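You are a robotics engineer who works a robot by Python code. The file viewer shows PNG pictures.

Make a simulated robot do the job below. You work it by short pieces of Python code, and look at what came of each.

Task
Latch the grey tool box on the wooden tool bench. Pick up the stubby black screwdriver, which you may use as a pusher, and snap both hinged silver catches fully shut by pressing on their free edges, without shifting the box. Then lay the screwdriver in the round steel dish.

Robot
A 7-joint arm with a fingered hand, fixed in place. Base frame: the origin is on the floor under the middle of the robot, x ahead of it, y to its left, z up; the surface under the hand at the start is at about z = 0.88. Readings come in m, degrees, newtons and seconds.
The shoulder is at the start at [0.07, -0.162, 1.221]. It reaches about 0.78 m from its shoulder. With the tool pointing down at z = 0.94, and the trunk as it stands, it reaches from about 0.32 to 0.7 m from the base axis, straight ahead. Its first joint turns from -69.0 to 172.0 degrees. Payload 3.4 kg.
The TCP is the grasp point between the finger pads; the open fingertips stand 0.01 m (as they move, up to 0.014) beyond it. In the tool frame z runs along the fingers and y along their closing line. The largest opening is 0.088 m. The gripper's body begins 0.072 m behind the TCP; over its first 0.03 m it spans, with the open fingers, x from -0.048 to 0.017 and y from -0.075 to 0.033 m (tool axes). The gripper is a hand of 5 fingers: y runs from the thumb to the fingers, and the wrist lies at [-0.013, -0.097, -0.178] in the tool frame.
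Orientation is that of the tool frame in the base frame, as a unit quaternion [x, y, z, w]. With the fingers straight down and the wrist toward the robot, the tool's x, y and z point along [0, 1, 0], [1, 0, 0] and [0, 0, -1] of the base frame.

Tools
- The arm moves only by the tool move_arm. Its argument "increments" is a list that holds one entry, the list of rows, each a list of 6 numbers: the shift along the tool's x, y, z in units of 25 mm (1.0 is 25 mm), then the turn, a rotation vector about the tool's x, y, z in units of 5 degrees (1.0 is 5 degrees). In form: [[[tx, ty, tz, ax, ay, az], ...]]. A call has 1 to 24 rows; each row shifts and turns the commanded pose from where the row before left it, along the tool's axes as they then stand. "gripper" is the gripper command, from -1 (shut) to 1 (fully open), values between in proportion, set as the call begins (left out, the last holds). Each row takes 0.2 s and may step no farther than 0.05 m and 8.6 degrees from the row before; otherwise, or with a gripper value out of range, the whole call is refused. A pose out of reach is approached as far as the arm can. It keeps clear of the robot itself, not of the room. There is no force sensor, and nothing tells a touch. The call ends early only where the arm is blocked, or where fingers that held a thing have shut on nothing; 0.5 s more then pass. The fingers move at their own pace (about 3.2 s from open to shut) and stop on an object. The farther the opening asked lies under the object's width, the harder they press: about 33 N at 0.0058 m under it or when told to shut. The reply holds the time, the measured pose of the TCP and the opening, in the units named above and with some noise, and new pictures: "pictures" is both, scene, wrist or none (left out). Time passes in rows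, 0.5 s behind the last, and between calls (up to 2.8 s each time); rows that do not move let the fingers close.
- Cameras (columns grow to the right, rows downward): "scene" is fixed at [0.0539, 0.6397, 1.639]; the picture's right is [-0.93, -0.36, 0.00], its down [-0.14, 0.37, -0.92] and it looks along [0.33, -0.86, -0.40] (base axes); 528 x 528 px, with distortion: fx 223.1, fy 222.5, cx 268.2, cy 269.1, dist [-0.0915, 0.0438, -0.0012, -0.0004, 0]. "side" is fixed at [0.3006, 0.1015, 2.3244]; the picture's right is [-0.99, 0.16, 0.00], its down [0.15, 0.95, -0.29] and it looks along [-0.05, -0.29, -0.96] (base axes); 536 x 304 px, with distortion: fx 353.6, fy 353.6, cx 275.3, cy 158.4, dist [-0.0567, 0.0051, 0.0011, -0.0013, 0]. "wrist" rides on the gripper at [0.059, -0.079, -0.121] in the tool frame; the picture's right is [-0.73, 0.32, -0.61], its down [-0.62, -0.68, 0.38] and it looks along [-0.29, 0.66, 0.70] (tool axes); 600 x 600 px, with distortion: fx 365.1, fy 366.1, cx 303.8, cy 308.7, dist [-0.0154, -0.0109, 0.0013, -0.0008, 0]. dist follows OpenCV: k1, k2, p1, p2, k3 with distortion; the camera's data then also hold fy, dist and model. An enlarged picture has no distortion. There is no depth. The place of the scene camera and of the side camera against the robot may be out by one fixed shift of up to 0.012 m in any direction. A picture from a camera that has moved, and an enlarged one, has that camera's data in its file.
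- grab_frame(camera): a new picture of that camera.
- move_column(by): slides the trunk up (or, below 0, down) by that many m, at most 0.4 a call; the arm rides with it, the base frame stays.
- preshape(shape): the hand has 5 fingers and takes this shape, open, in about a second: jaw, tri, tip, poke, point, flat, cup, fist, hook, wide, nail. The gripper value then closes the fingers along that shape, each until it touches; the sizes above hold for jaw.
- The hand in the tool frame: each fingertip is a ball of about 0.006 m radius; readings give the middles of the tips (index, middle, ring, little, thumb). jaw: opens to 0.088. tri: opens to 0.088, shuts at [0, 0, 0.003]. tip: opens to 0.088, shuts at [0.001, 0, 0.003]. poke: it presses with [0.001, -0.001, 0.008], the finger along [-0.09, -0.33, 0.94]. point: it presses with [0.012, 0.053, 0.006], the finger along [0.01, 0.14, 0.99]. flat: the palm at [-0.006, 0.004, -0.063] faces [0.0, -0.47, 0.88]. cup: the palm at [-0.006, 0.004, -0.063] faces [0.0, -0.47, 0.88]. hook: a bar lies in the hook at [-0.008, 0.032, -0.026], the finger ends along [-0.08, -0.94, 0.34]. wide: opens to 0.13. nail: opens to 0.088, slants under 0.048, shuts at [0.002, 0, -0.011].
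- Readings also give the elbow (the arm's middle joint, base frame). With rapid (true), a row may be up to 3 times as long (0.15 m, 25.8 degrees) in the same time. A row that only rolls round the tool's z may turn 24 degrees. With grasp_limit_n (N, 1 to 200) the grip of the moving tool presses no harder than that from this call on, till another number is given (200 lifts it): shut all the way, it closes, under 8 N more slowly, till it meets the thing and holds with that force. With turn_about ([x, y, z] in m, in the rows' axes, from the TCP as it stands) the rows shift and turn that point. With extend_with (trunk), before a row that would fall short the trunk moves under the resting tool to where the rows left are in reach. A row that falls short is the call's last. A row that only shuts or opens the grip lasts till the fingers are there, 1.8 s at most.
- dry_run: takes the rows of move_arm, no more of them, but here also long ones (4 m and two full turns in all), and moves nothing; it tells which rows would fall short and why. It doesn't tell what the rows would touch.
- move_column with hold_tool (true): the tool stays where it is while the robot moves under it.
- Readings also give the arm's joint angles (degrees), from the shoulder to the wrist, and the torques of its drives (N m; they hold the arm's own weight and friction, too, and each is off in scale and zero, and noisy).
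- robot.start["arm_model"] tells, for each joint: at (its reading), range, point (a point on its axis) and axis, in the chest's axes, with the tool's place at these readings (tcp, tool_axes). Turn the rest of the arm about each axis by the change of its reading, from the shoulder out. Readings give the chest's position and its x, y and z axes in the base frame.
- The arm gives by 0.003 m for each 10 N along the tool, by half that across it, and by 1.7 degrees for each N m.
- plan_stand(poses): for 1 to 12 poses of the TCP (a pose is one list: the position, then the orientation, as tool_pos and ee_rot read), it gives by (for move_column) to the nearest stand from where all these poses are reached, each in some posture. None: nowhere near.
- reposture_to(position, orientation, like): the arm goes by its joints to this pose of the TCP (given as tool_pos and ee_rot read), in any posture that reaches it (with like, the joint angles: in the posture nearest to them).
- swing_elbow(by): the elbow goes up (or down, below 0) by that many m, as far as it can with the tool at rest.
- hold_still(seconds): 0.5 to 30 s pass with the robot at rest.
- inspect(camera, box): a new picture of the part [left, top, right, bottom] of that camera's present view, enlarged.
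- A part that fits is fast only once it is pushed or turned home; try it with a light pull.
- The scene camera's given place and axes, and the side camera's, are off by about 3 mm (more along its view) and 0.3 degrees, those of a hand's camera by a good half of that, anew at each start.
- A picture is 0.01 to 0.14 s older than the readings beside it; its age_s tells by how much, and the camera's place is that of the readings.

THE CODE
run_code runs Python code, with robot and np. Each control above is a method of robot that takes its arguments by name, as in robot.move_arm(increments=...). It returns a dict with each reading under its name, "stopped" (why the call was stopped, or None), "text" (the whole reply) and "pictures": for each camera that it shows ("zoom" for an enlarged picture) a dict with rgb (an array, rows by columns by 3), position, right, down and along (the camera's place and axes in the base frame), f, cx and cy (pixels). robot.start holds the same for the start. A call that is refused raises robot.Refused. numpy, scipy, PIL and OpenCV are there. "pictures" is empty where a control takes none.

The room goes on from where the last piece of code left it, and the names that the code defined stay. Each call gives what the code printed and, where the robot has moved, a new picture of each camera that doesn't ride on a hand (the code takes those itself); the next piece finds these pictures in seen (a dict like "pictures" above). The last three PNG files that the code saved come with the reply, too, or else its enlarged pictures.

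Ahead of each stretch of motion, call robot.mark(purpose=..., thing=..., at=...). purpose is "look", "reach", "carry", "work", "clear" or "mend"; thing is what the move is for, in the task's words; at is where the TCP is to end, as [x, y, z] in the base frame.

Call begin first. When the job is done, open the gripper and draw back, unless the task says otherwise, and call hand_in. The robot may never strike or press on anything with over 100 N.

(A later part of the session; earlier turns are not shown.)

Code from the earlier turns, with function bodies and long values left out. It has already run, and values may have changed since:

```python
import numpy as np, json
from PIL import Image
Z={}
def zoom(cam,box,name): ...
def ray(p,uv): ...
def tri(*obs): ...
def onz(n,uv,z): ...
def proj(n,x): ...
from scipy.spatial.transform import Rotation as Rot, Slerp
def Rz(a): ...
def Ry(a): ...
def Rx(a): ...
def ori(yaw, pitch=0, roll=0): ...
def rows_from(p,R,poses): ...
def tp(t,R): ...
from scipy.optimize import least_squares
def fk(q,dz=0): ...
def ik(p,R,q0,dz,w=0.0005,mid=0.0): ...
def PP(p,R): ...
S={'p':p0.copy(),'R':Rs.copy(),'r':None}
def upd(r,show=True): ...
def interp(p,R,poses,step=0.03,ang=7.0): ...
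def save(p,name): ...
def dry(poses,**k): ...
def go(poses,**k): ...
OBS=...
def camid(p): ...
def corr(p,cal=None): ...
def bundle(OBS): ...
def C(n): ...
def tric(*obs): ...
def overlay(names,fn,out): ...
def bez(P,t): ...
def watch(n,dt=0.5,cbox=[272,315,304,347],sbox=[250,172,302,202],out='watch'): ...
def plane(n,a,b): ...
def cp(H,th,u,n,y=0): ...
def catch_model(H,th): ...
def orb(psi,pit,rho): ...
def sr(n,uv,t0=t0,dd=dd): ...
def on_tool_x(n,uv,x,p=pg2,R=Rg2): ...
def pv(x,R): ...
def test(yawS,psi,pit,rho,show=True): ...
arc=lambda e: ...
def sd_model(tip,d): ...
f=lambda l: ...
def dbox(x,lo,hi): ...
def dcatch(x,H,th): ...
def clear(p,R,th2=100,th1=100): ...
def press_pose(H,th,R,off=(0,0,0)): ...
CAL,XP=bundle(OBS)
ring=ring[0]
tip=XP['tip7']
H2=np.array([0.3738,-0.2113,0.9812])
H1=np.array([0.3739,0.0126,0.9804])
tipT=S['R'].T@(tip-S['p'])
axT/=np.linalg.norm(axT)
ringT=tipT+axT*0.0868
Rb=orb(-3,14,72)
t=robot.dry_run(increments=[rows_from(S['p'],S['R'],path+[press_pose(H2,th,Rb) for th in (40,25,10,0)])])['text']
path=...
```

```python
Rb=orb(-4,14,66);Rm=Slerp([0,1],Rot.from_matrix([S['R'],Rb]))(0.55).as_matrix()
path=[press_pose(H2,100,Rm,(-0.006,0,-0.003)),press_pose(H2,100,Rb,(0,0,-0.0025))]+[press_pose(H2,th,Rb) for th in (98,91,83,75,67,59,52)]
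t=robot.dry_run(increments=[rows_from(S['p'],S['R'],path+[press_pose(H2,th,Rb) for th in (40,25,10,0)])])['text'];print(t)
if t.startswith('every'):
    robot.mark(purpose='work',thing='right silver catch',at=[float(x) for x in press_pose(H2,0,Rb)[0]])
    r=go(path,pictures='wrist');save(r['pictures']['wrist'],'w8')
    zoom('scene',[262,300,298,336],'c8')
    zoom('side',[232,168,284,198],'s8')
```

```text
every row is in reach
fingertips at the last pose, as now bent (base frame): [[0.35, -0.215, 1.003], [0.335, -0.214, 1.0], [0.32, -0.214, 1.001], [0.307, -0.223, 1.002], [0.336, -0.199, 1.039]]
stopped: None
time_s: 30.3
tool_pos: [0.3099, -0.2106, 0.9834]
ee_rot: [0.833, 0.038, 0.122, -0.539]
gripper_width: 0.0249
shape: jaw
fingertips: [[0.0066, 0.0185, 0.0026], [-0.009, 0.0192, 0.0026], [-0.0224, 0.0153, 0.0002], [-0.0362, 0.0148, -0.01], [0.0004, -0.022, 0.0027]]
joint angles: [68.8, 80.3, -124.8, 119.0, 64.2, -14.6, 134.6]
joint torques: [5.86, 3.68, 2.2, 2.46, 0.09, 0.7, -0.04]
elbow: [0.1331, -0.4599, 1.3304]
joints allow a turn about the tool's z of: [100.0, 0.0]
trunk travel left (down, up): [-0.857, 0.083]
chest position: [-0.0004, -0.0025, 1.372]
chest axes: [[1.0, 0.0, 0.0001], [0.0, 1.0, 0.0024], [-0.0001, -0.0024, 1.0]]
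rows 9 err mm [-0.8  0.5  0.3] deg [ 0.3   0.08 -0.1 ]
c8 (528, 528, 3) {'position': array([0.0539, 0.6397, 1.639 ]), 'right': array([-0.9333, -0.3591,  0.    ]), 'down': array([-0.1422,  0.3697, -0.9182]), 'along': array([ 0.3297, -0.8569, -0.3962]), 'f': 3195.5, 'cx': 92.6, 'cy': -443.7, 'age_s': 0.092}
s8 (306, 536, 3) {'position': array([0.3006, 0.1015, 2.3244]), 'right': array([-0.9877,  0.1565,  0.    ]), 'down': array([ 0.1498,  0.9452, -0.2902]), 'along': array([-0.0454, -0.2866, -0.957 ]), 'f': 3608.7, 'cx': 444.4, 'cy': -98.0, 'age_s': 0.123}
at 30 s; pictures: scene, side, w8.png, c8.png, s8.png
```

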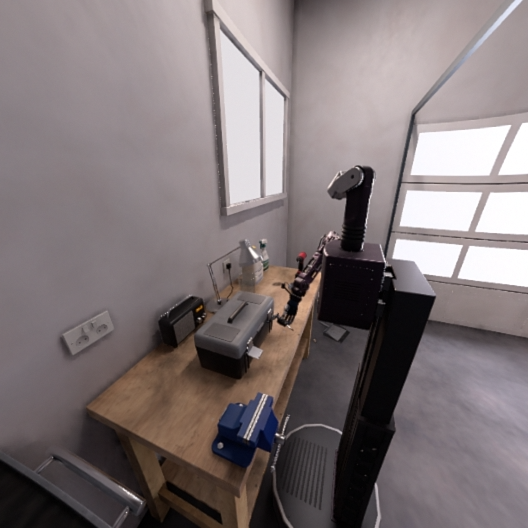

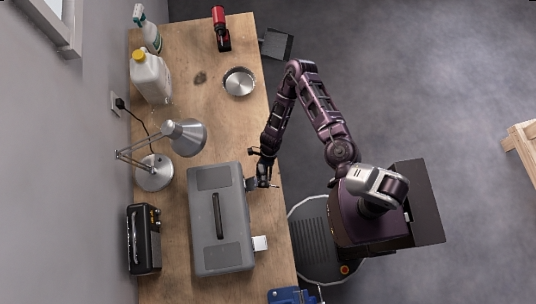

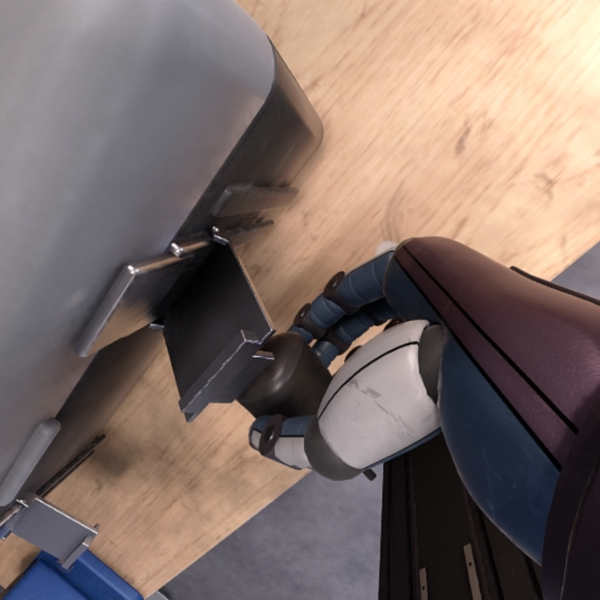

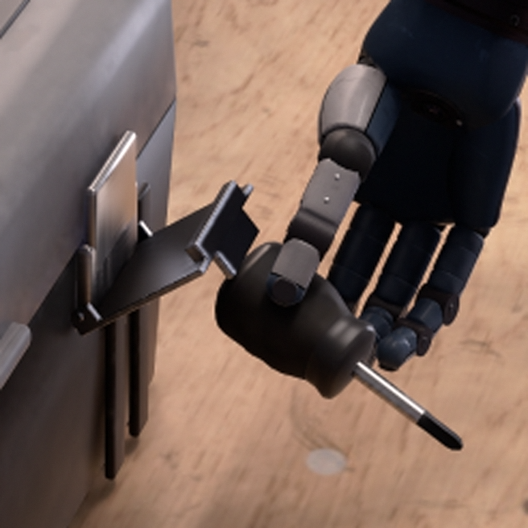

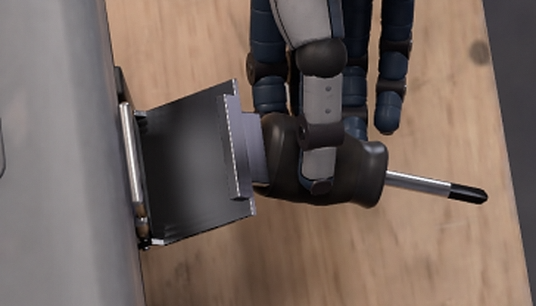

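```python
path=[press_pose(H2,th,Rb) for th in (45,38,31,24,18,13,9)]
r=go(path,pictures='wrist');Z['w9']=r['pictures']['wrist']
zoom('wrist',[130,220,340,430],'w9_c')
zoom('scene',[259,298,295,334],'c9')
zoom('side',[226,168,278,198],'s9')
overlay(['w9_c','c9','s9'],lambda:catch_model(H2,9),'ov')
```

```text
stopped: None
time_s: 32.1
tool_pos: [0.3342, -0.2104, 1.0172]
ee_rot: [0.834, 0.036, 0.122, -0.537]
gripper_width: 0.0256
shape: jaw
fingertips: [[0.0059, 0.0205, 0.0032], [-0.009, 0.0192, 0.0026], [-0.0224, 0.0153, 0.0002], [-0.0362, 0.0148, -0.01], [0.0006, -0.0219, 0.0034]]
joint angles: [75.0, 82.4, -122.2, 121.4, 76.0, -22.2, 126.6]
joint torques: [6.48, 2.59, 2.39, 2.28, 0.16, 0.36, -0.05]
elbow: [0.1232, -0.4659, 1.3382]
joints allow a turn about the tool's z of: [100.0, -10.0]
trunk travel left (down, up): [-0.857, 0.083]
chest position: [0.0, -0.0025, 1.3719]
chest axes: [[1.0, 0.0, -0.0002], [0.0, 1.0, 0.0024], [0.0002, -0.0024, 1.0]]
rows 7 err mm [ 2.5 -0.4 -0.6] deg [0.02 0.18 0.07]
w9_c (600, 600, 3) {'position': array([ 0.3572, -0.2912,  1.1495]), 'right': array([-0.7387, -0.6358, -0.2236]), 'down': array([-0.6727,  0.675 ,  0.303 ]), 'along': array([-0.0417,  0.3742, -0.9264]), 'f': 1038.9, 'cx': 496.7, 'cy': 253.9, 'age_s': 0.05}
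c9 (528, 528, 3) {'position': array([0.0539, 0.6397, 1.639 ]), 'right': array([-0.9333, -0.3591,  0.    ]), 'down': array([-0.1422,  0.3697, -0.9182]), 'along': array([ 0.3297, -0.8569, -0.3962]), 'f': 3195.5, 'cx': 136.4, 'cy': -414.8, 'age_s': 0.078}
s9 (306, 536, 3) {'position': array([0.3006, 0.1015, 2.3244]), 'right': array([-0.9877,  0.1565,  0.    ]), 'down': array([ 0.1498,  0.9452, -0.2902]), 'along': array([-0.0454, -0.2866, -0.957 ]), 'f': 3608.7, 'cx': 505.7, 'cy': -98.0, 'age_s': 0.108}
at 32 s; pictures: scene, side, c9.png, s9.png, ov.png
```

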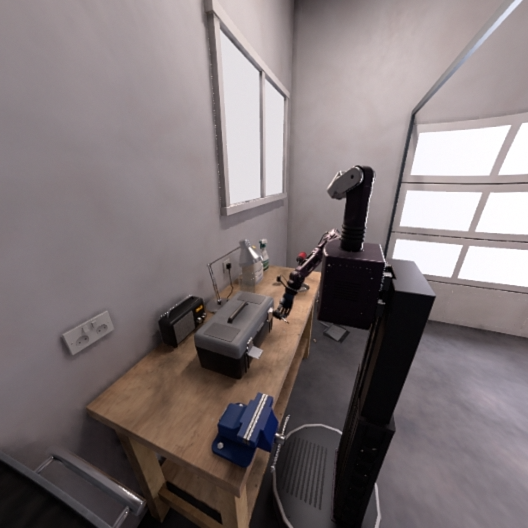

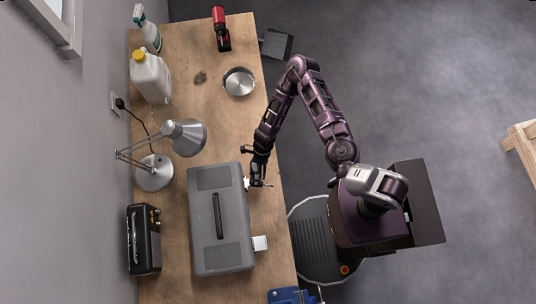

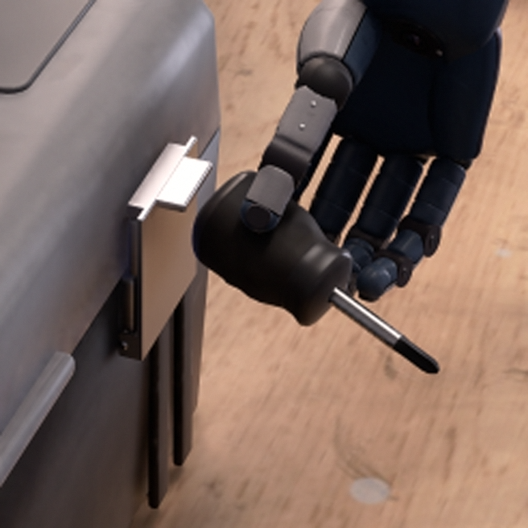

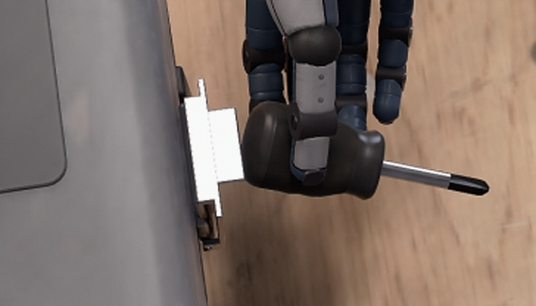

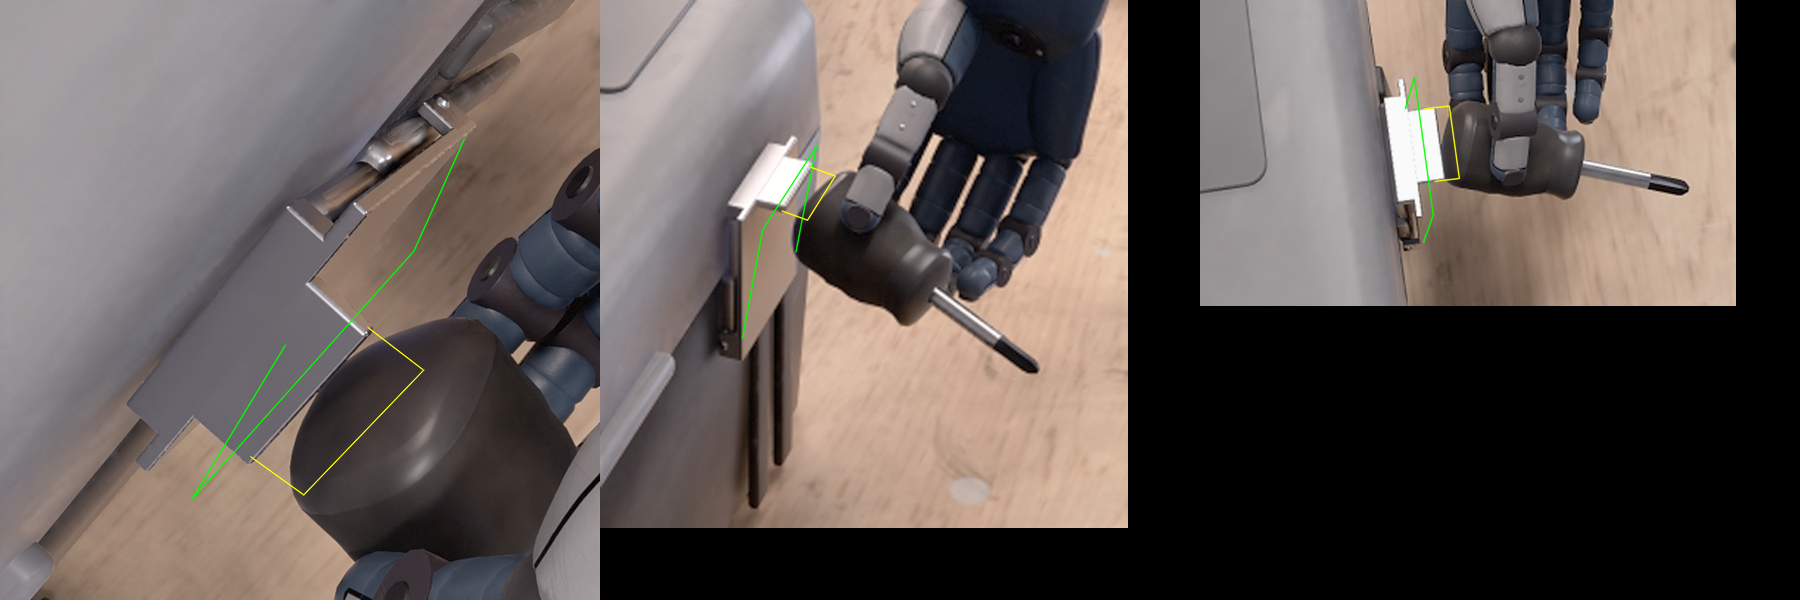

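```python
overlay(['w9_c','c9','s9'],lambda:catch_model(H2,0),'ov')
def ang(x,H,u,n):
    v=x-H;return np.degrees(np.arctan2(-v[0],v[2])-np.arctan2(n,u)).round(1),np.hypot(v[0],v[2]).round(4)
for nm,o,u,n in [('tab far',[('w9_c',(365,333)),('c9',(212,163)),('s9',(234,108))],0.0505,0.016),('tab near',[('w9_c',(249,463)),('c9',(186,206)),('s9',(244,179))],0.0505,0.016),
   ('lip far',[('w9_c',(286,208)),('c9',(170,142)),('s9',(184,97))],0.0505,-0.0013),('lip near',[('w9_c',(127,404)),('c9',(128,204)),('s9',(198,201))],0.0505,-0.0013)]:
    x,e=tric(*o);print(nm,x,e,ang(x,H2,u,n))
print('pin',proj(C('w9_c'),XP['c2_pin_far']),(443,103))
print('apex',S['p']+S['R']@(ringT+axT*0.008))
zoom('side',[175,150,305,290],'s_box9')
a=np.asarray(Z['s_box']['rgb']).astype(float);b=np.asarray(Z['s_box9']['rgb']).astype(float)
Image.fromarray(np.clip(np.abs(a-b)*3,0,255).astype('uint8')).save('diff.png')
```

```text
tab far [ 0.3575 -0.2246  1.0314] [0.0014, 0.0007, 0.002] (np.float64(0.4), np.float64(0.0528))
tab near [ 0.3572 -0.1975  1.0316] [0.0015, 0.0005, 0.0018] (np.float64(0.7), np.float64(0.0531))
lip far [ 0.375  -0.2311  1.0323] [0.0014, 0.0006, 0.0019] (np.float64(0.1), np.float64(0.0511))
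lip near [ 0.3751 -0.1917  1.0321] [0.0015, 0.0006, 0.0021] (np.float64(0.0), np.float64(0.0509))
pin [448.77583745 109.79978315] (443, 103)
apex [ 0.35508902 -0.21242955  1.02140353]
s_box9 (306, 536, 3) {'position': array([0.3006, 0.1015, 2.3244]), 'right': array([-0.9877,  0.1565,  0.    ]), 'down': array([ 0.1498,  0.9452, -0.2902]), 'along': array([-0.0454, -0.2866, -0.957 ]), 'f': 765.9, 'cx': 345.1, 'cy': 18.2, 'age_s': 0.108}
at 32 s; pictures: ov.png, s_box9.png, diff.png
```

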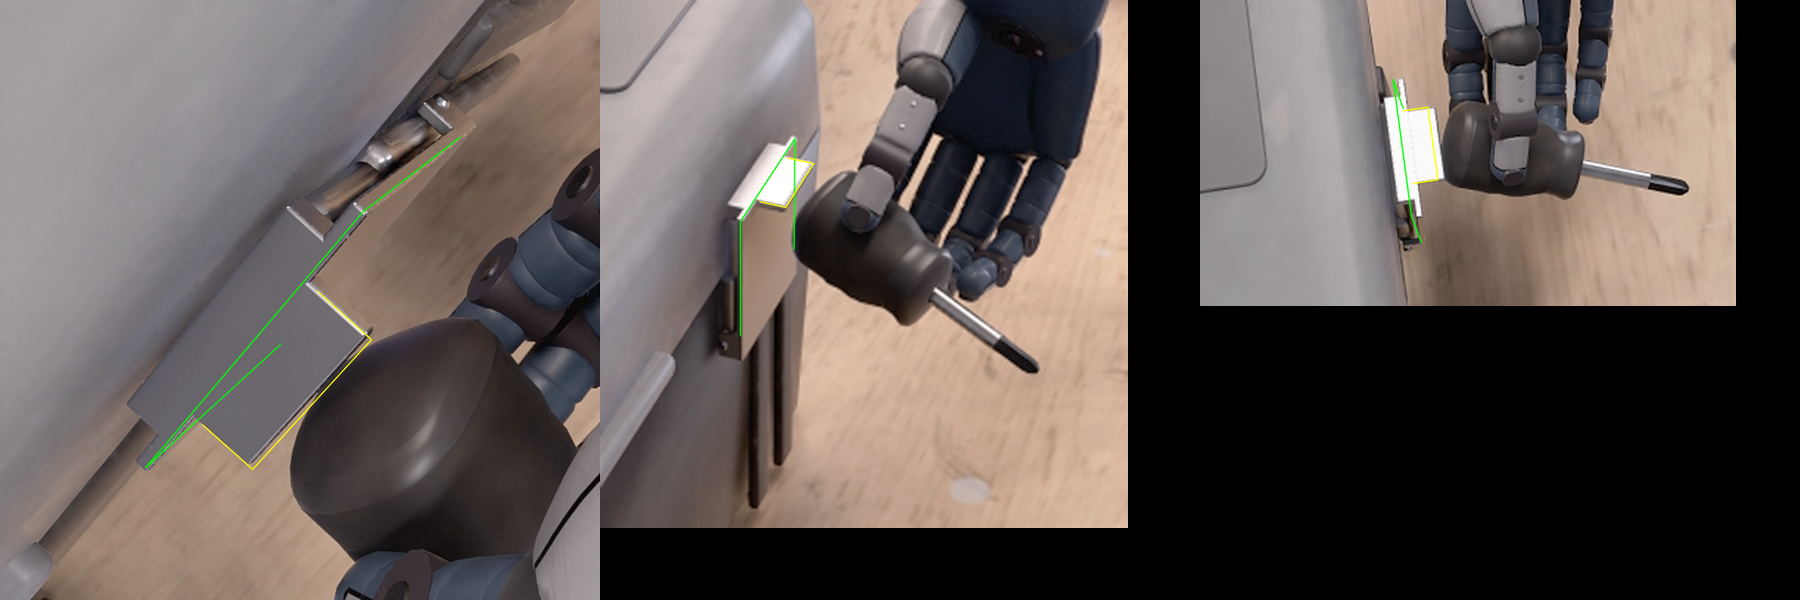

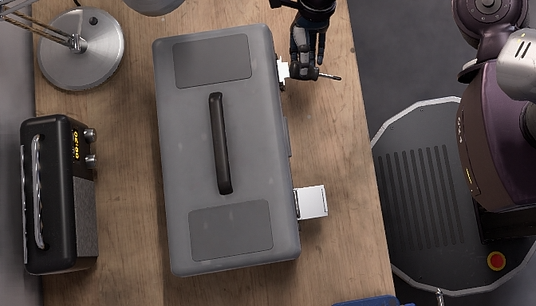

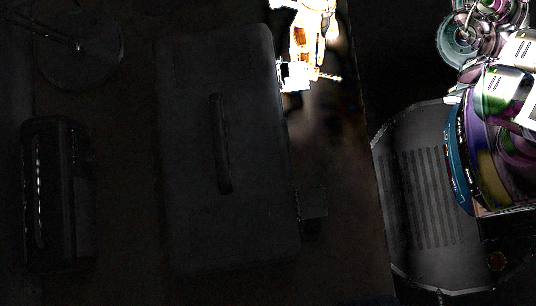

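```python
def to_c1(R1):
    pre=press_pose(H1,100,R1,(-0.011,0,-0.004))[0];ps=S['p'].copy()
    sl=Slerp([0,1],Rot.from_matrix([S['R'],R1]));path=[];N=12
    for k in range(1,N+1):
        t=k/N;s=0.6*t+0.4*(3*t*t-2*t**3)
        path.append((bez([ps,[0.295,-0.195,1.005],[0.275,-0.02,0.934],pre],s),sl(min(s,1)).as_matrix()))
    return path
def arc_c(H,R): return [press_pose(H,100,R,(-0.0055,0,-0.003)),press_pose(H,100,R,(0,0,-0.0025))]+[press_pose(H,th,R) for th in (98,91,83,75,67,59,52,45,38,31,24,18,13,8)]
for psi,pit,rho in [(-4,14,66),(-4,14,72),(-4,14,76)]:
    R1=orb(psi,pit,rho);path=to_c1(R1);a=arc_c(H1,R1)
    print(psi,pit,rho);dry(path+a[:4]+a[5::2])
    q=np.array(S['r']['joint angles'])
    for i,(p,RR) in enumerate(path+a):
        q,e,ea,pts=ik(p,RR,q,0.15)
        if i in (5,11,13,20,27): print(q.round(0),round(e,4),pts[3].round(2),pts[5].round(2))
R1=orb(-4,14,72)
for p,R in to_c1(R1): print(p.round(3),clear(p,R,0,100))
```

```text
-4 14 66
dry: every row is in reach
[ 38.  68. -95. 128.  26. -34. 172.] 0.0 [ 0.16 -0.44  1.26] [ 0.23 -0.22  1.12]
[ 25.  43. -81. 119.  21. -50. 172.] 0.0 [ 0.18 -0.35  1.15] [ 0.25 -0.11  1.09]
[ 27.  43. -81. 118.  24. -50. 171.] 0.0 [ 0.18 -0.35  1.15] [ 0.26 -0.11  1.09]
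[ 27.  45. -78. 128.  25. -59. 172.] 0.0 [ 0.18 -0.36  1.16] [ 0.25 -0.11  1.14]
[ 32.  44. -75. 131.  33. -64. 171.] 0.0 [ 0.2  -0.36  1.17] [ 0.27 -0.11  1.17]
-4 14 72
dry: every row is in reach
[ 40.  68. -99. 126.  26. -28. 172.] 0.0 [ 0.16 -0.44  1.26] [ 0.24 -0.23  1.12]
[ 27.  45. -85. 116.  23. -39. 172.] 0.0 [ 0.18 -0.36  1.16] [ 0.25 -0.12  1.07]
[ 29.  45. -85. 115.  25. -39. 171.] 0.0 [ 0.19 -0.36  1.16] [ 0.26 -0.12  1.07]
[ 29.  48. -81. 126.  26. -47. 172.] 0.0 [ 0.18 -0.37  1.17] [ 0.25 -0.12  1.12]
[ 35.  48. -79. 129.  34. -52. 171.] 0.0 [ 0.2  -0.37  1.19] [ 0.28 -0.12  1.16]
-4 14 76
dry: every row is in reach
[  42.   68. -101.  125.   27.  -24.  172.] 0.0 [ 0.16 -0.44  1.26] [ 0.24 -0.24  1.11]
[ 28.  46. -87. 114.  23. -32. 172.] 0.0 [ 0.18 -0.37  1.17] [ 0.25 -0.13  1.06]
[ 30.  46. -88. 113.  26. -31. 171.] 0.0 [ 0.19 -0.36  1.17] [ 0.26 -0.13  1.06]
[ 31.  49. -84. 124.  27. -39. 172.] 0.0 [ 0.19 -0.38  1.18] [ 0.25 -0.13  1.11]
[ 37.  50. -83. 127.  34. -43. 171.] 0.0 [ 0.2  -0.38  1.2 ] [ 0.28 -0.13  1.15]
[ 0.328 -0.206  1.015] bench 93 pip; box 25 pip; c2 23 pip; c1 186 ttip;
[ 0.32  -0.197  1.01 ] bench 88 pip; box 32 pip; c2 29 pip; c1 176 ttip;
[ 0.312 -0.182  1.003] bench 81 pip; box 40 pip; c2 37 pip; c1 160 ttip;
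[ 0.305 -0.161  0.993] bench 71 pip; box 47 pip; c2 44 pip; c1 138 ttip;
[ 0.299 -0.135  0.983] bench 60 pip; box 53 pip; c2 53 mcp; c1 112 ttip;
[ 0.294 -0.106  0.971] bench 48 pip; box 48 cam; c2 58 mcp; c1 84 ttip;
[ 0.292 -0.076  0.96 ] bench 36 pip; box 42 cam; c2 58 cam; c1 58 ttip;
[ 0.292 -0.049  0.95 ] bench 26 pip; box 36 cam; c2 61 cam; c1 37 ttip;
[ 0.294 -0.025  0.942] bench 18 pip; box 30 cam; c2 68 cam; c1 28 ttip;
[ 0.298 -0.008  0.936] bench 12 pip; box 24 cam; c2 76 cam; c1 25 ttip;
[0.303 0.004 0.934] bench 9 pip; box 19 cam; c2 81 cam; c1 21 tIP;
[0.308 0.011 0.933] bench 8 pip; box 13 cam; c2 81 wrist; c1 14 tMCP;
at 32 s; pictures: scene, side
```

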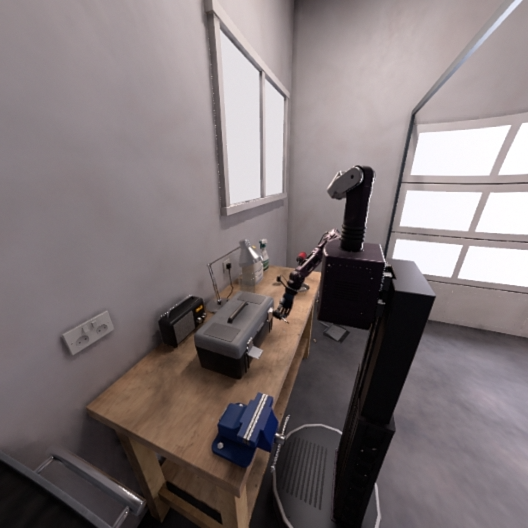

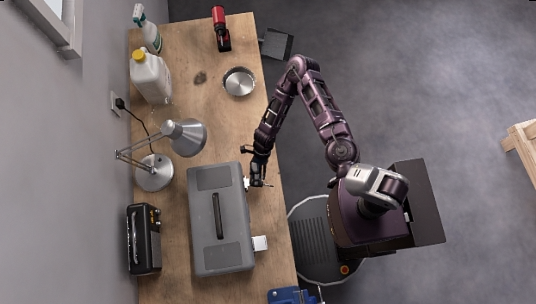

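```python
R1=orb(-4,14,69);path=to_c1(R1);a=arc_c(H1,R1)
t=robot.dry_run(increments=[rows_from(S['p'],S['R'],path+a[:4]+a[5::2])])['text'];print(t)
if t.startswith('every'):
    robot.mark(purpose='reach',thing='left silver catch, with the screwdriver butt',at=[float(x) for x in path[-1][0]])
    r=go(path,pictures='wrist');Z['w10']=r['pictures']['wrist']
    zoom('wrist',[215,295,415,495],'w10_sd')
    zoom('wrist',[30,210,280,460],'w10_c')
    zoom('scene',[242,333,288,379],'c10')
    zoom('side',[244,226,300,258],'s10')
    tip=S['p']+S['R']@tipT
    overlay(['w10_sd','w10_c','c10','s10'],lambda:sd_model(tip,-S['R']@axT)+catch_model(H1,100),'ov')
```

```text
every row is in reach
fingertips at the last pose, as now bent (base frame): [[0.342, 0.009, 0.999], [0.328, 0.01, 0.996], [0.313, 0.01, 0.997], [0.299, 0.001, 0.998], [0.329, 0.025, 1.035]]
stopped: None
time_s: 35.0
tool_pos: [0.3059, 0.0116, 0.9298]
ee_rot: [0.821, 0.042, 0.12, -0.557]
gripper_width: 0.0261
shape: jaw
fingertips: [[0.0049, 0.0184, 0.0027], [-0.009, 0.0192, 0.0026], [-0.0224, 0.0153, 0.0002], [-0.0362, 0.0148, -0.01], [-0.0002, -0.0227, 0.003]]
joint angles: [17.5, 42.7, -72.7, 117.5, 24.3, -47.5, 162.9]
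joint torques: [5.79, 4.55, 1.63, 6.13, -0.18, 0.44, 0.01]
elbow: [0.1536, -0.348, 1.1394]
joints allow a turn about the tool's z of: [140.0, -60.0]
trunk travel left (down, up): [-0.857, 0.083]
chest position: [-0.0004, -0.0012, 1.3721]
chest axes: [[1.0, 0.0, -0.0001], [0.0, 1.0, 0.0016], [0.0001, -0.0016, 1.0]]
rows 12 err mm [-2.7  0.4 -3. ] deg [-0.17 -0.12 -0.16]
w10_sd (600, 600, 3) {'position': array([ 0.3302, -0.0748,  1.06  ]), 'right': array([-0.7276, -0.6363, -0.2565]), 'down': array([-0.6845,  0.6491,  0.3316]), 'along': array([-0.0445,  0.4168, -0.9078]), 'f': 1089.5, 'cx': 265.9, 'cy': 41.8, 'age_s': 0.021}
w10_c (600, 600, 3) {'position': array([ 0.3302, -0.0748,  1.06  ]), 'right': array([-0.7276, -0.6363, -0.2565]), 'down': array([-0.6845,  0.6491,  0.3316]), 'along': array([-0.0445,  0.4168, -0.9078]), 'f': 862.1, 'cx': 656.0, 'cy': 237.6, 'age_s': 0.021}
c10 (528, 528, 3) {'position': array([0.0539, 0.6397, 1.639 ]), 'right': array([-0.9333, -0.3591,  0.    ]), 'down': array([-0.1422,  0.3697, -0.9182]), 'along': array([ 0.3297, -0.8569, -0.3962]), 'f': 2444.3, 'cx': 299.9, 'cy': -708.4, 'age_s': 0.115}
s10 (306, 536, 3) {'position': array([0.3006, 0.1015, 2.3244]), 'right': array([-0.9877,  0.1565,  0.    ]), 'down': array([ 0.1498,  0.9452, -0.2902]), 'along': array([-0.0454, -0.2866, -0.957 ]), 'f': 3357.2, 'cx': 299.1, 'cy': -643.1, 'age_s': 0.078}
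at 35 s; pictures: scene, side, c10.png, s10.png, ov.png
```

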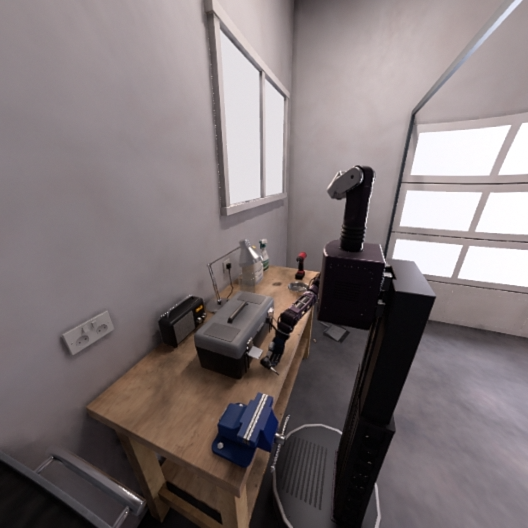

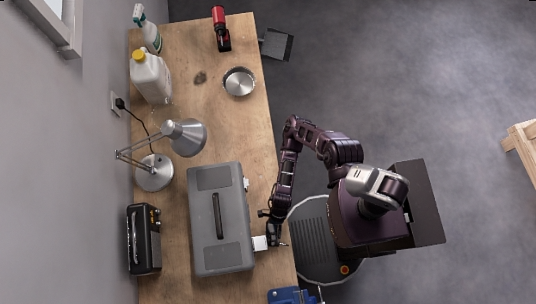

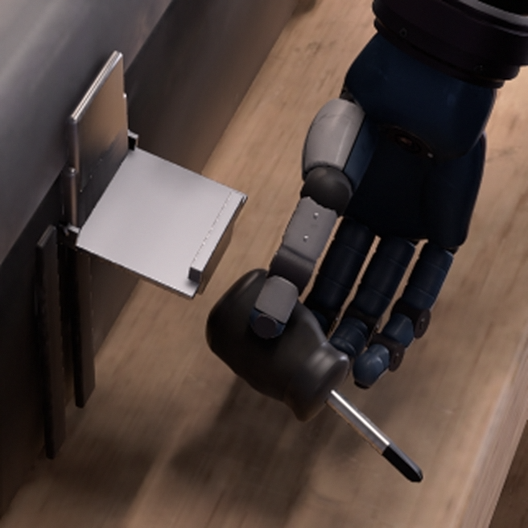

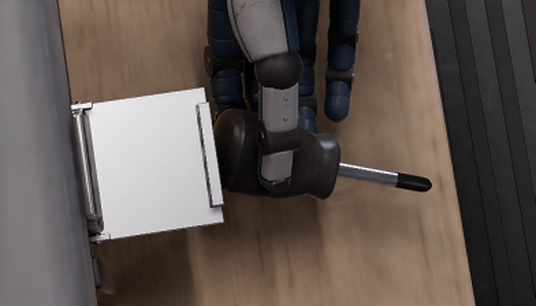

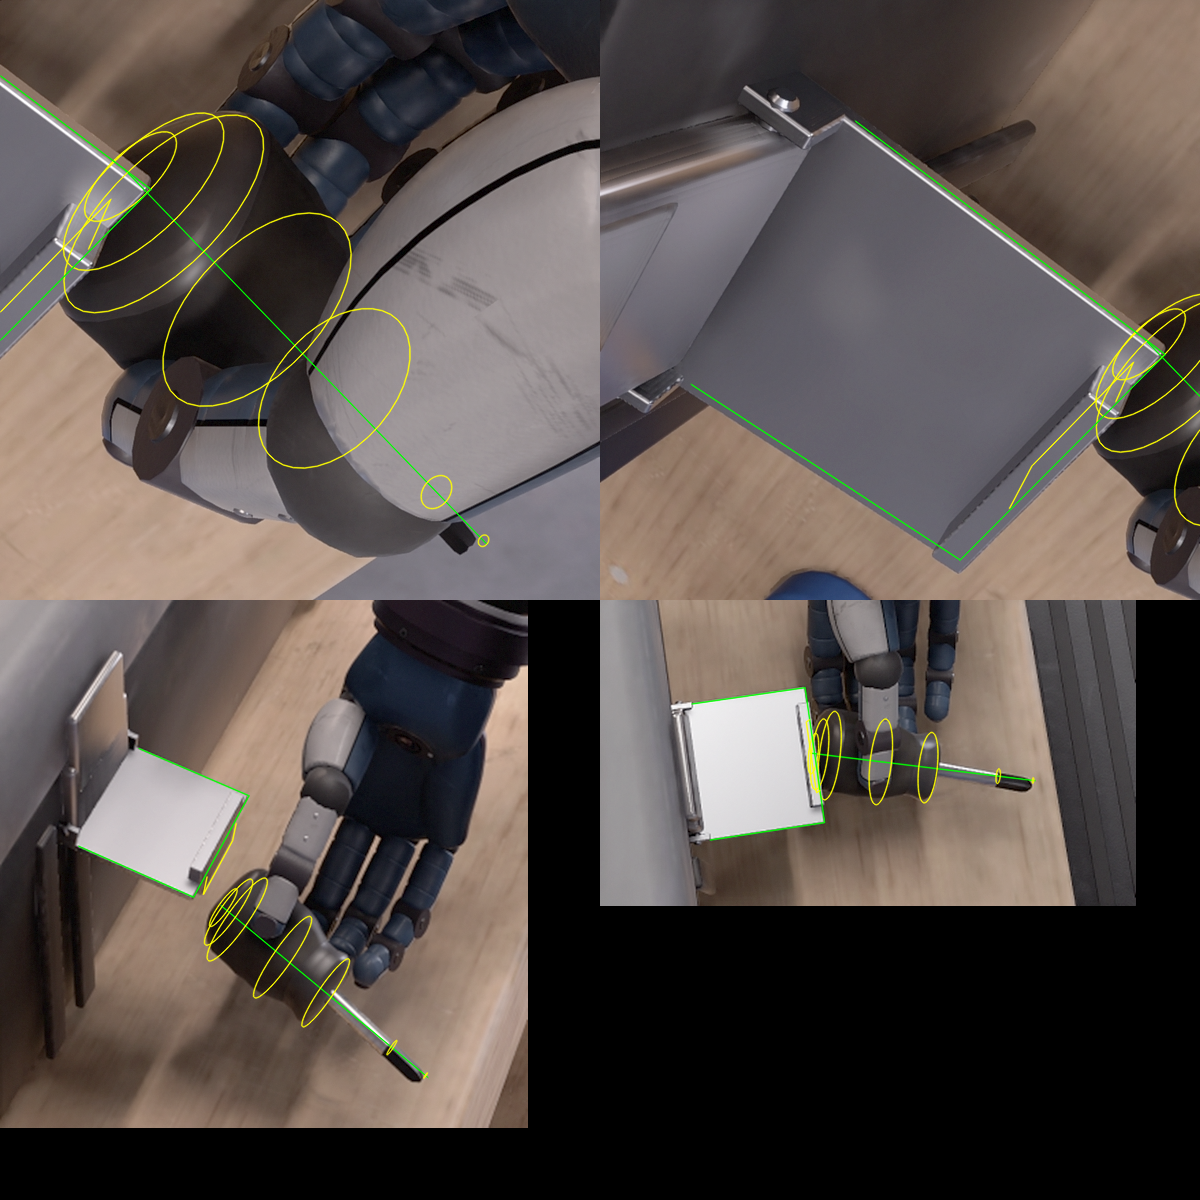

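```python
a=[(p-np.array([0.001,0,0.002]),R) for p,R in arc_c(H1,R1)]
t=robot.dry_run(increments=[rows_from(S['p'],S['R'],a)])['text'];print(t)
if t.startswith('every'):
    robot.mark(purpose='work',thing='left silver catch',at=[float(x) for x in a[-1][0]])
    r=go(a,pictures='wrist');Z['w11']=r['pictures']['wrist']
    zoom('wrist',[130,220,340,430],'w11_c')
    zoom('scene',[234,323,280,369],'c11')
    zoom('side',[234,229,290,261],'s11')
    overlay(['w11_c','c11','s11'],lambda:catch_model(H1,0),'ov')
```

```text
every row is in reach
fingertips at the last pose, as now bent (base frame): [[0.343, 0.009, 1.0], [0.329, 0.01, 0.997], [0.315, 0.009, 0.998], [0.3, 0.001, 0.998], [0.33, 0.024, 1.036]]
stopped: None
time_s: 38.6
tool_pos: [0.3332, 0.0131, 1.0166]
ee_rot: [0.821, 0.042, 0.12, -0.557]
gripper_width: 0.0261
shape: jaw
fingertips: [[0.005, 0.0202, 0.0031], [-0.009, 0.0192, 0.0026], [-0.0232, 0.0136, -0.0005], [-0.0362, 0.0148, -0.01], [0.0015, -0.0221, 0.0032]]
joint angles: [14.9, 39.7, -53.8, 130.0, 35.6, -67.8, 154.9]
joint torques: [6.99, 3.09, 1.88, 5.35, 0.01, 0.45, -0.04]
elbow: [0.1534, -0.3407, 1.1294]
joints allow a turn about the tool's z of: [40.0, -360.0]
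trunk travel left (down, up): [-0.857, 0.083]
chest position: [0.0009, -0.0018, 1.3702]
chest axes: [[1.0, 0.0, -0.0003], [0.0, 1.0, 0.0015], [0.0003, -0.0015, 1.0]]
rows 16 err mm [ 1.7 -0.8  1.2] deg [-0.17 -0.12 -0.16]
w11_c (600, 600, 3) {'position': array([ 0.3573, -0.0717,  1.1463]), 'right': array([-0.7272, -0.6369, -0.2562]), 'down': array([-0.6851,  0.6492,  0.3305]), 'along': array([-0.0441,  0.4158, -0.9084]), 'f': 1038.9, 'cx': 496.7, 'cy': 253.9, 'age_s': 0.025}
c11 (528, 528, 3) {'position': array([0.0539, 0.6397, 1.639 ]), 'right': array([-0.9333, -0.3591,  0.    ]), 'down': array([-0.1422,  0.3697, -0.9182]), 'along': array([ 0.3297, -0.8569, -0.3962]), 'f': 2462.7, 'cx': 389.9, 'cy': -600.5, 'age_s': 0.119}
s11 (306, 536, 3) {'position': array([0.3006, 0.1015, 2.3244]), 'right': array([-0.9877,  0.1565,  0.    ]), 'down': array([ 0.1498,  0.9452, -0.2902]), 'along': array([-0.0454, -0.2866, -0.957 ]), 'f': 3348.2, 'cx': 394.0, 'cy': -669.1, 'age_s': 0.083}
at 39 s; pictures: scene, side, c11.png, s11.png, ov.png
```

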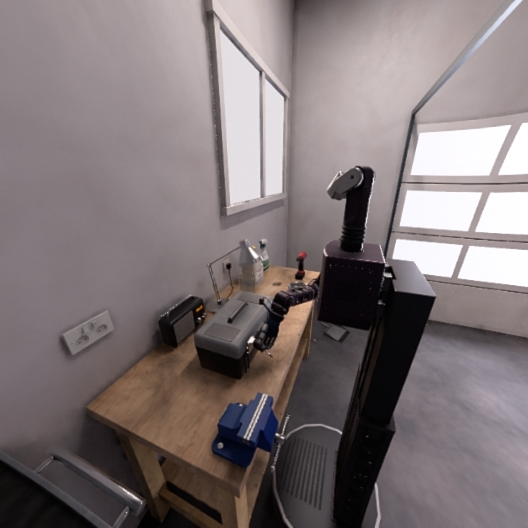

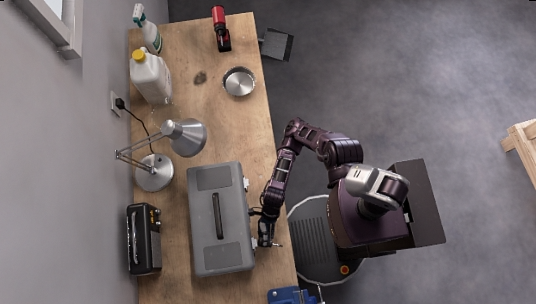

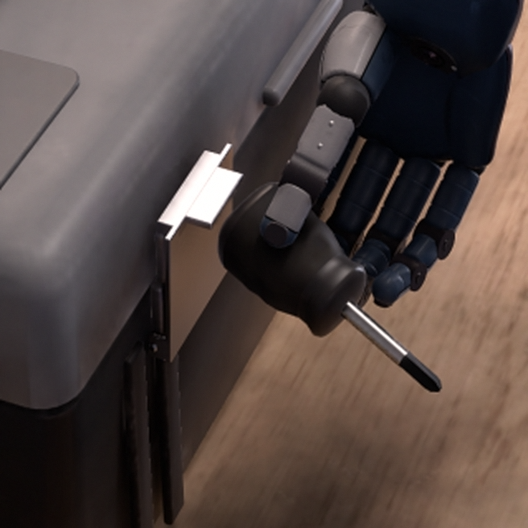

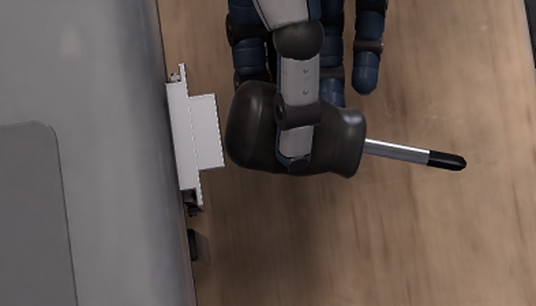

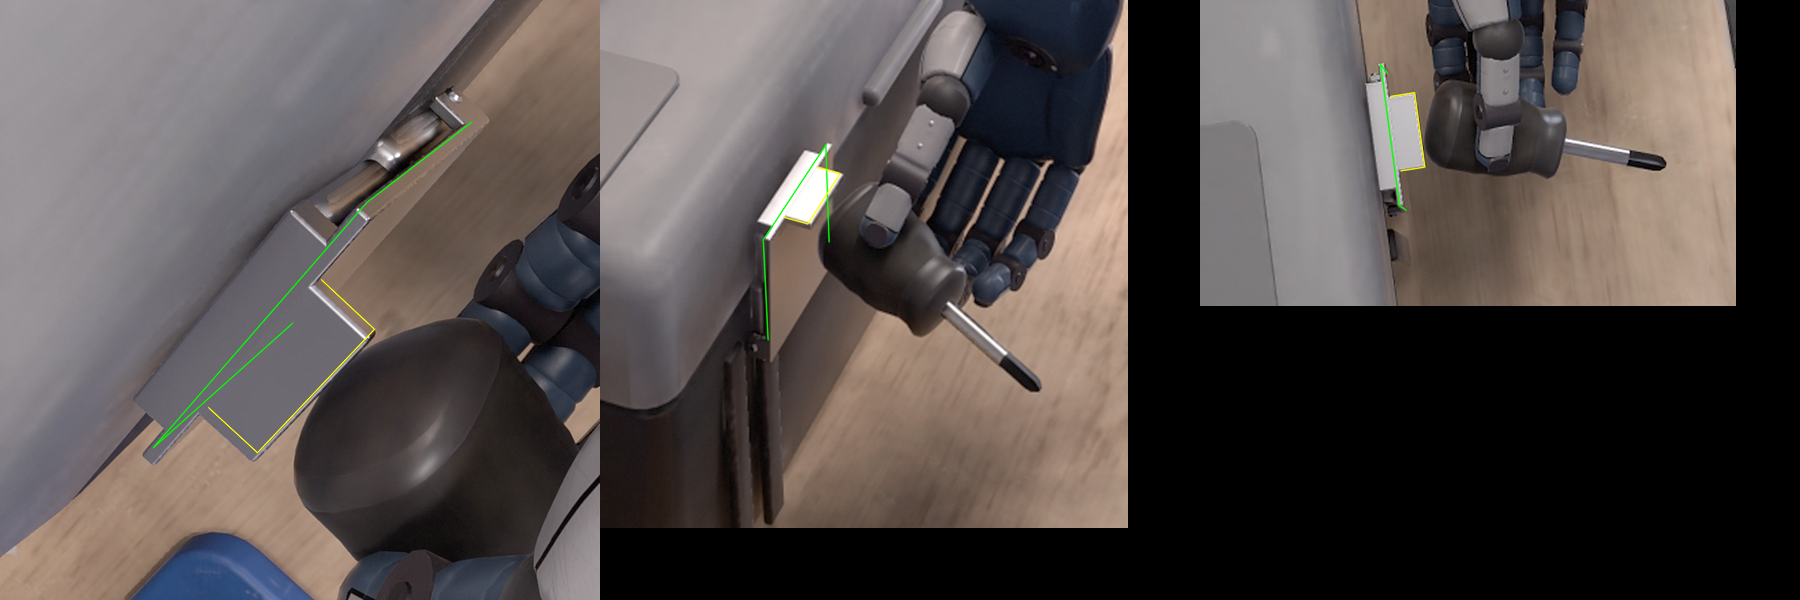

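```python
for nm,o,u,n in [('tab far',[('w11_c',(368,338)),('c11',(242,173)),('s11',(215,94))],0.0505,0.016),('lip far',[('w11_c',(291,211)),('c11',(205,150)),('s11',(166,83))],0.0505,-0.0013)]:
    x,e=tric(*o);print(nm,x,e,ang(x,H1,u,n))
zoom('wrist',[215,295,415,495],'w11_sd')
tip=tric(('c11',(440,390)),('s11',(466,164)));band=tric(('c11',(404,360)),('s11',(428,158)));print(tip,band)
print('tipT',S['R'].T@(tip[0]-S['p']))
rim={'s_dish':[(133,170),(389,160),(260,49),(262,279),(168,88),(352,82),(172,247),(355,238)],'c_dish':[(108,262),(424,281),(260,197),(275,345),(160,210),(370,220),(160,321),(380,326)],
     'w_dish':[(464,330),(137,280),(320,582),(420,150),(190,490),(430,500)]}
flo={'s_dish':[(160,190),(371,180),(262,93),(195,118),(335,117),(185,250),(350,238)],'c_dish':[(265,260),(180,268),(350,282),(136,297),(390,314)],'w_dish':[(372,300),(250,519),(330,150),(340,440)]}
def fitc(D,x0):
    def f(v):
        out=[]
        for n,L in D.items():
            for uv in L:
                o,d=ray(C(n),uv);x=o+d*(v[2]-o[2])/d[2];out.append(np.hypot(*(x[:2]-v[:2]))-v[3])
        return out
    s=least_squares(f,x0);return s.x.round(4),np.abs(s.fun).max().round(4)
print('rim',fitc(rim,[0.34,-0.7,0.91,0.075]));print('floor',fitc(flo,[0.34,-0.7,0.885,0.06]))
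```

```text
tab far [ 3.5730e-01 -4.0000e-04  1.0318e+00] [0.0004, 0.0007, 0.0003] (np.float64(0.3), np.float64(0.054))
lip far [ 0.375  -0.0068  1.0321] [0.0006, 0.0008, 0.0005] (np.float64(0.3), np.float64(0.0517))
w11_sd (600, 600, 3) {'position': array([ 0.3573, -0.0717,  1.1463]), 'right': array([-0.7272, -0.6369, -0.2562]), 'down': array([-0.6851,  0.6492,  0.3305]), 'along': array([-0.0441,  0.4158, -0.9084]), 'f': 1089.5, 'cx': 265.9, 'cy': 41.8, 'age_s': 0.025}
(array([0.2671, 0.0378, 0.9972]), [0.0003, 0.0003]) (array([0.2815, 0.0336, 1.0016]), [0.0, 0.0])
tipT [-0.07028997 -0.00514263  0.01971127]
rim (array([ 0.3439, -0.6999,  0.922 ,  0.0748]), np.float64(0.0019))
floor (array([ 0.3444, -0.6997,  0.8932,  0.0625]), np.float64(0.0033))
at 39 s; pictures: w11_sd.png
```

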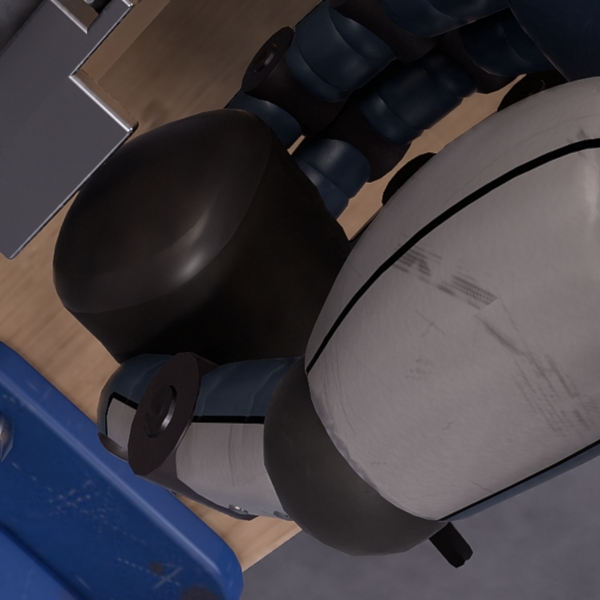

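```python
tipT=np.array([-0.0703,-0.0051,0.0197]);ringT=np.array([0.0148,0.0005,0.001]);axT=(ringT-tipT)/np.linalg.norm(ringT-tipT)
DC=np.array([0.344,-0.700,0.8922])
def place_pose(R,dz=0,shift=0.0):
    mid=tipT+axT*0.050;sh=tipT+axT*0.068
    p=DC-R@mid;p[2]=DC[2]+0.0160-(R@sh)[2]+dz
    return p
def carry(R,dz,N=22):
    pe=place_pose(R,dz);ps=S['p'].copy();sl=Slerp([0,1],Rot.from_matrix([S['R'],R]));path=[]
    P=[ps,[0.275,-0.02,1.02],[0.27,-0.45,max(1.03,pe[2])],pe]
    for k in range(1,N+1):
        t=k/N;s=0.6*t+0.4*(3*t*t-2*t**3)
        w=np.clip((t-0.25)/0.75,0,1)
        path.append((bez(P,s),sl(w).as_matrix()))
    return path
for yaw,roll in [(-110,8),(-130,8),(-150,10),(-160,12)]:
    R=ori(yaw,5,roll);print(yaw,roll,place_pose(R).round(3),round(np.degrees(Rot.from_matrix(S['R'].T@R).magnitude())))
    for dz in (0.06,0.14):
        path=carry(R,dz);dry(path+[(place_pose(R,0.03),R),(place_pose(R),R)])
    for tz in (0.15,0.05,0.0):
        q,e,ea,pts=ik(place_pose(R),R,np.array([20,60,-40,40,40,-30,120.]),tz,mid=0.01);print('  ',tz,q.round(0),round(e,4))
```

```text
-110 8 [ 0.352 -0.679  0.913] 99
dry: would fall short: row 24 (row 24: the arm is stretched; short by 0.018 m and 0.0 degrees; the last pose is in reach with the trunk moved by -0.15 m; with extend_with the robot looks for a place from which the rows are in reach)
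dry: would fall short: row 24 (row 24: the arm is stretched; short by 0.019 m and 0.0 degrees; the last pose is in reach with the trunk moved by -0.15 m; with extend_with the robot looks for a place from which the rows are in reach)
   0.15 [ 27.  59. -73.  12.   6.  30.  88.] 0.008
   0.05 [ 22.  84. -67.  50.  -8.  17. 105.] 0.0
   0.0 [ -4.  93. -41.  59. -12.  16. 114.] 0.0
-130 8 [ 0.359 -0.683  0.913] 89
dry: every row is in reach
dry: every row is in reach
   0.15 [ 34.  63. -91.  27.  13.   7. 106.] 0.0
   0.05 [ 16.  84. -55.  60.  62. -13.  47.] 0.0
   0.0 [ 10.  92. -49.  68.  66. -16.  47.] 0.0
-150 10 [ 0.363 -0.689  0.913] 84
dry: every row is in reach
dry: every row is in reach
   0.15 [ 25.  60. -55.  32.  34. -20.  71.] 0.0
   0.05 [ 17.  80. -49.  62.  37. -34.  78.] 0.0
   0.0 [ 16.  88. -46.  70.  42. -37.  76.] 0.0
-160 12 [ 0.365 -0.692  0.913] 84
dry: every row is in reach
dry: every row is in reach
   0.15 [ 28.  57. -51.  29.  25. -28.  81.] 0.0
   0.05 [ 21.  77. -49.  61.  32. -44.  86.] 0.0
   0.0 [ 22.  84. -48.  69.  37. -48.  84.] 0.0
at 39 s; pictures: scene, side
```

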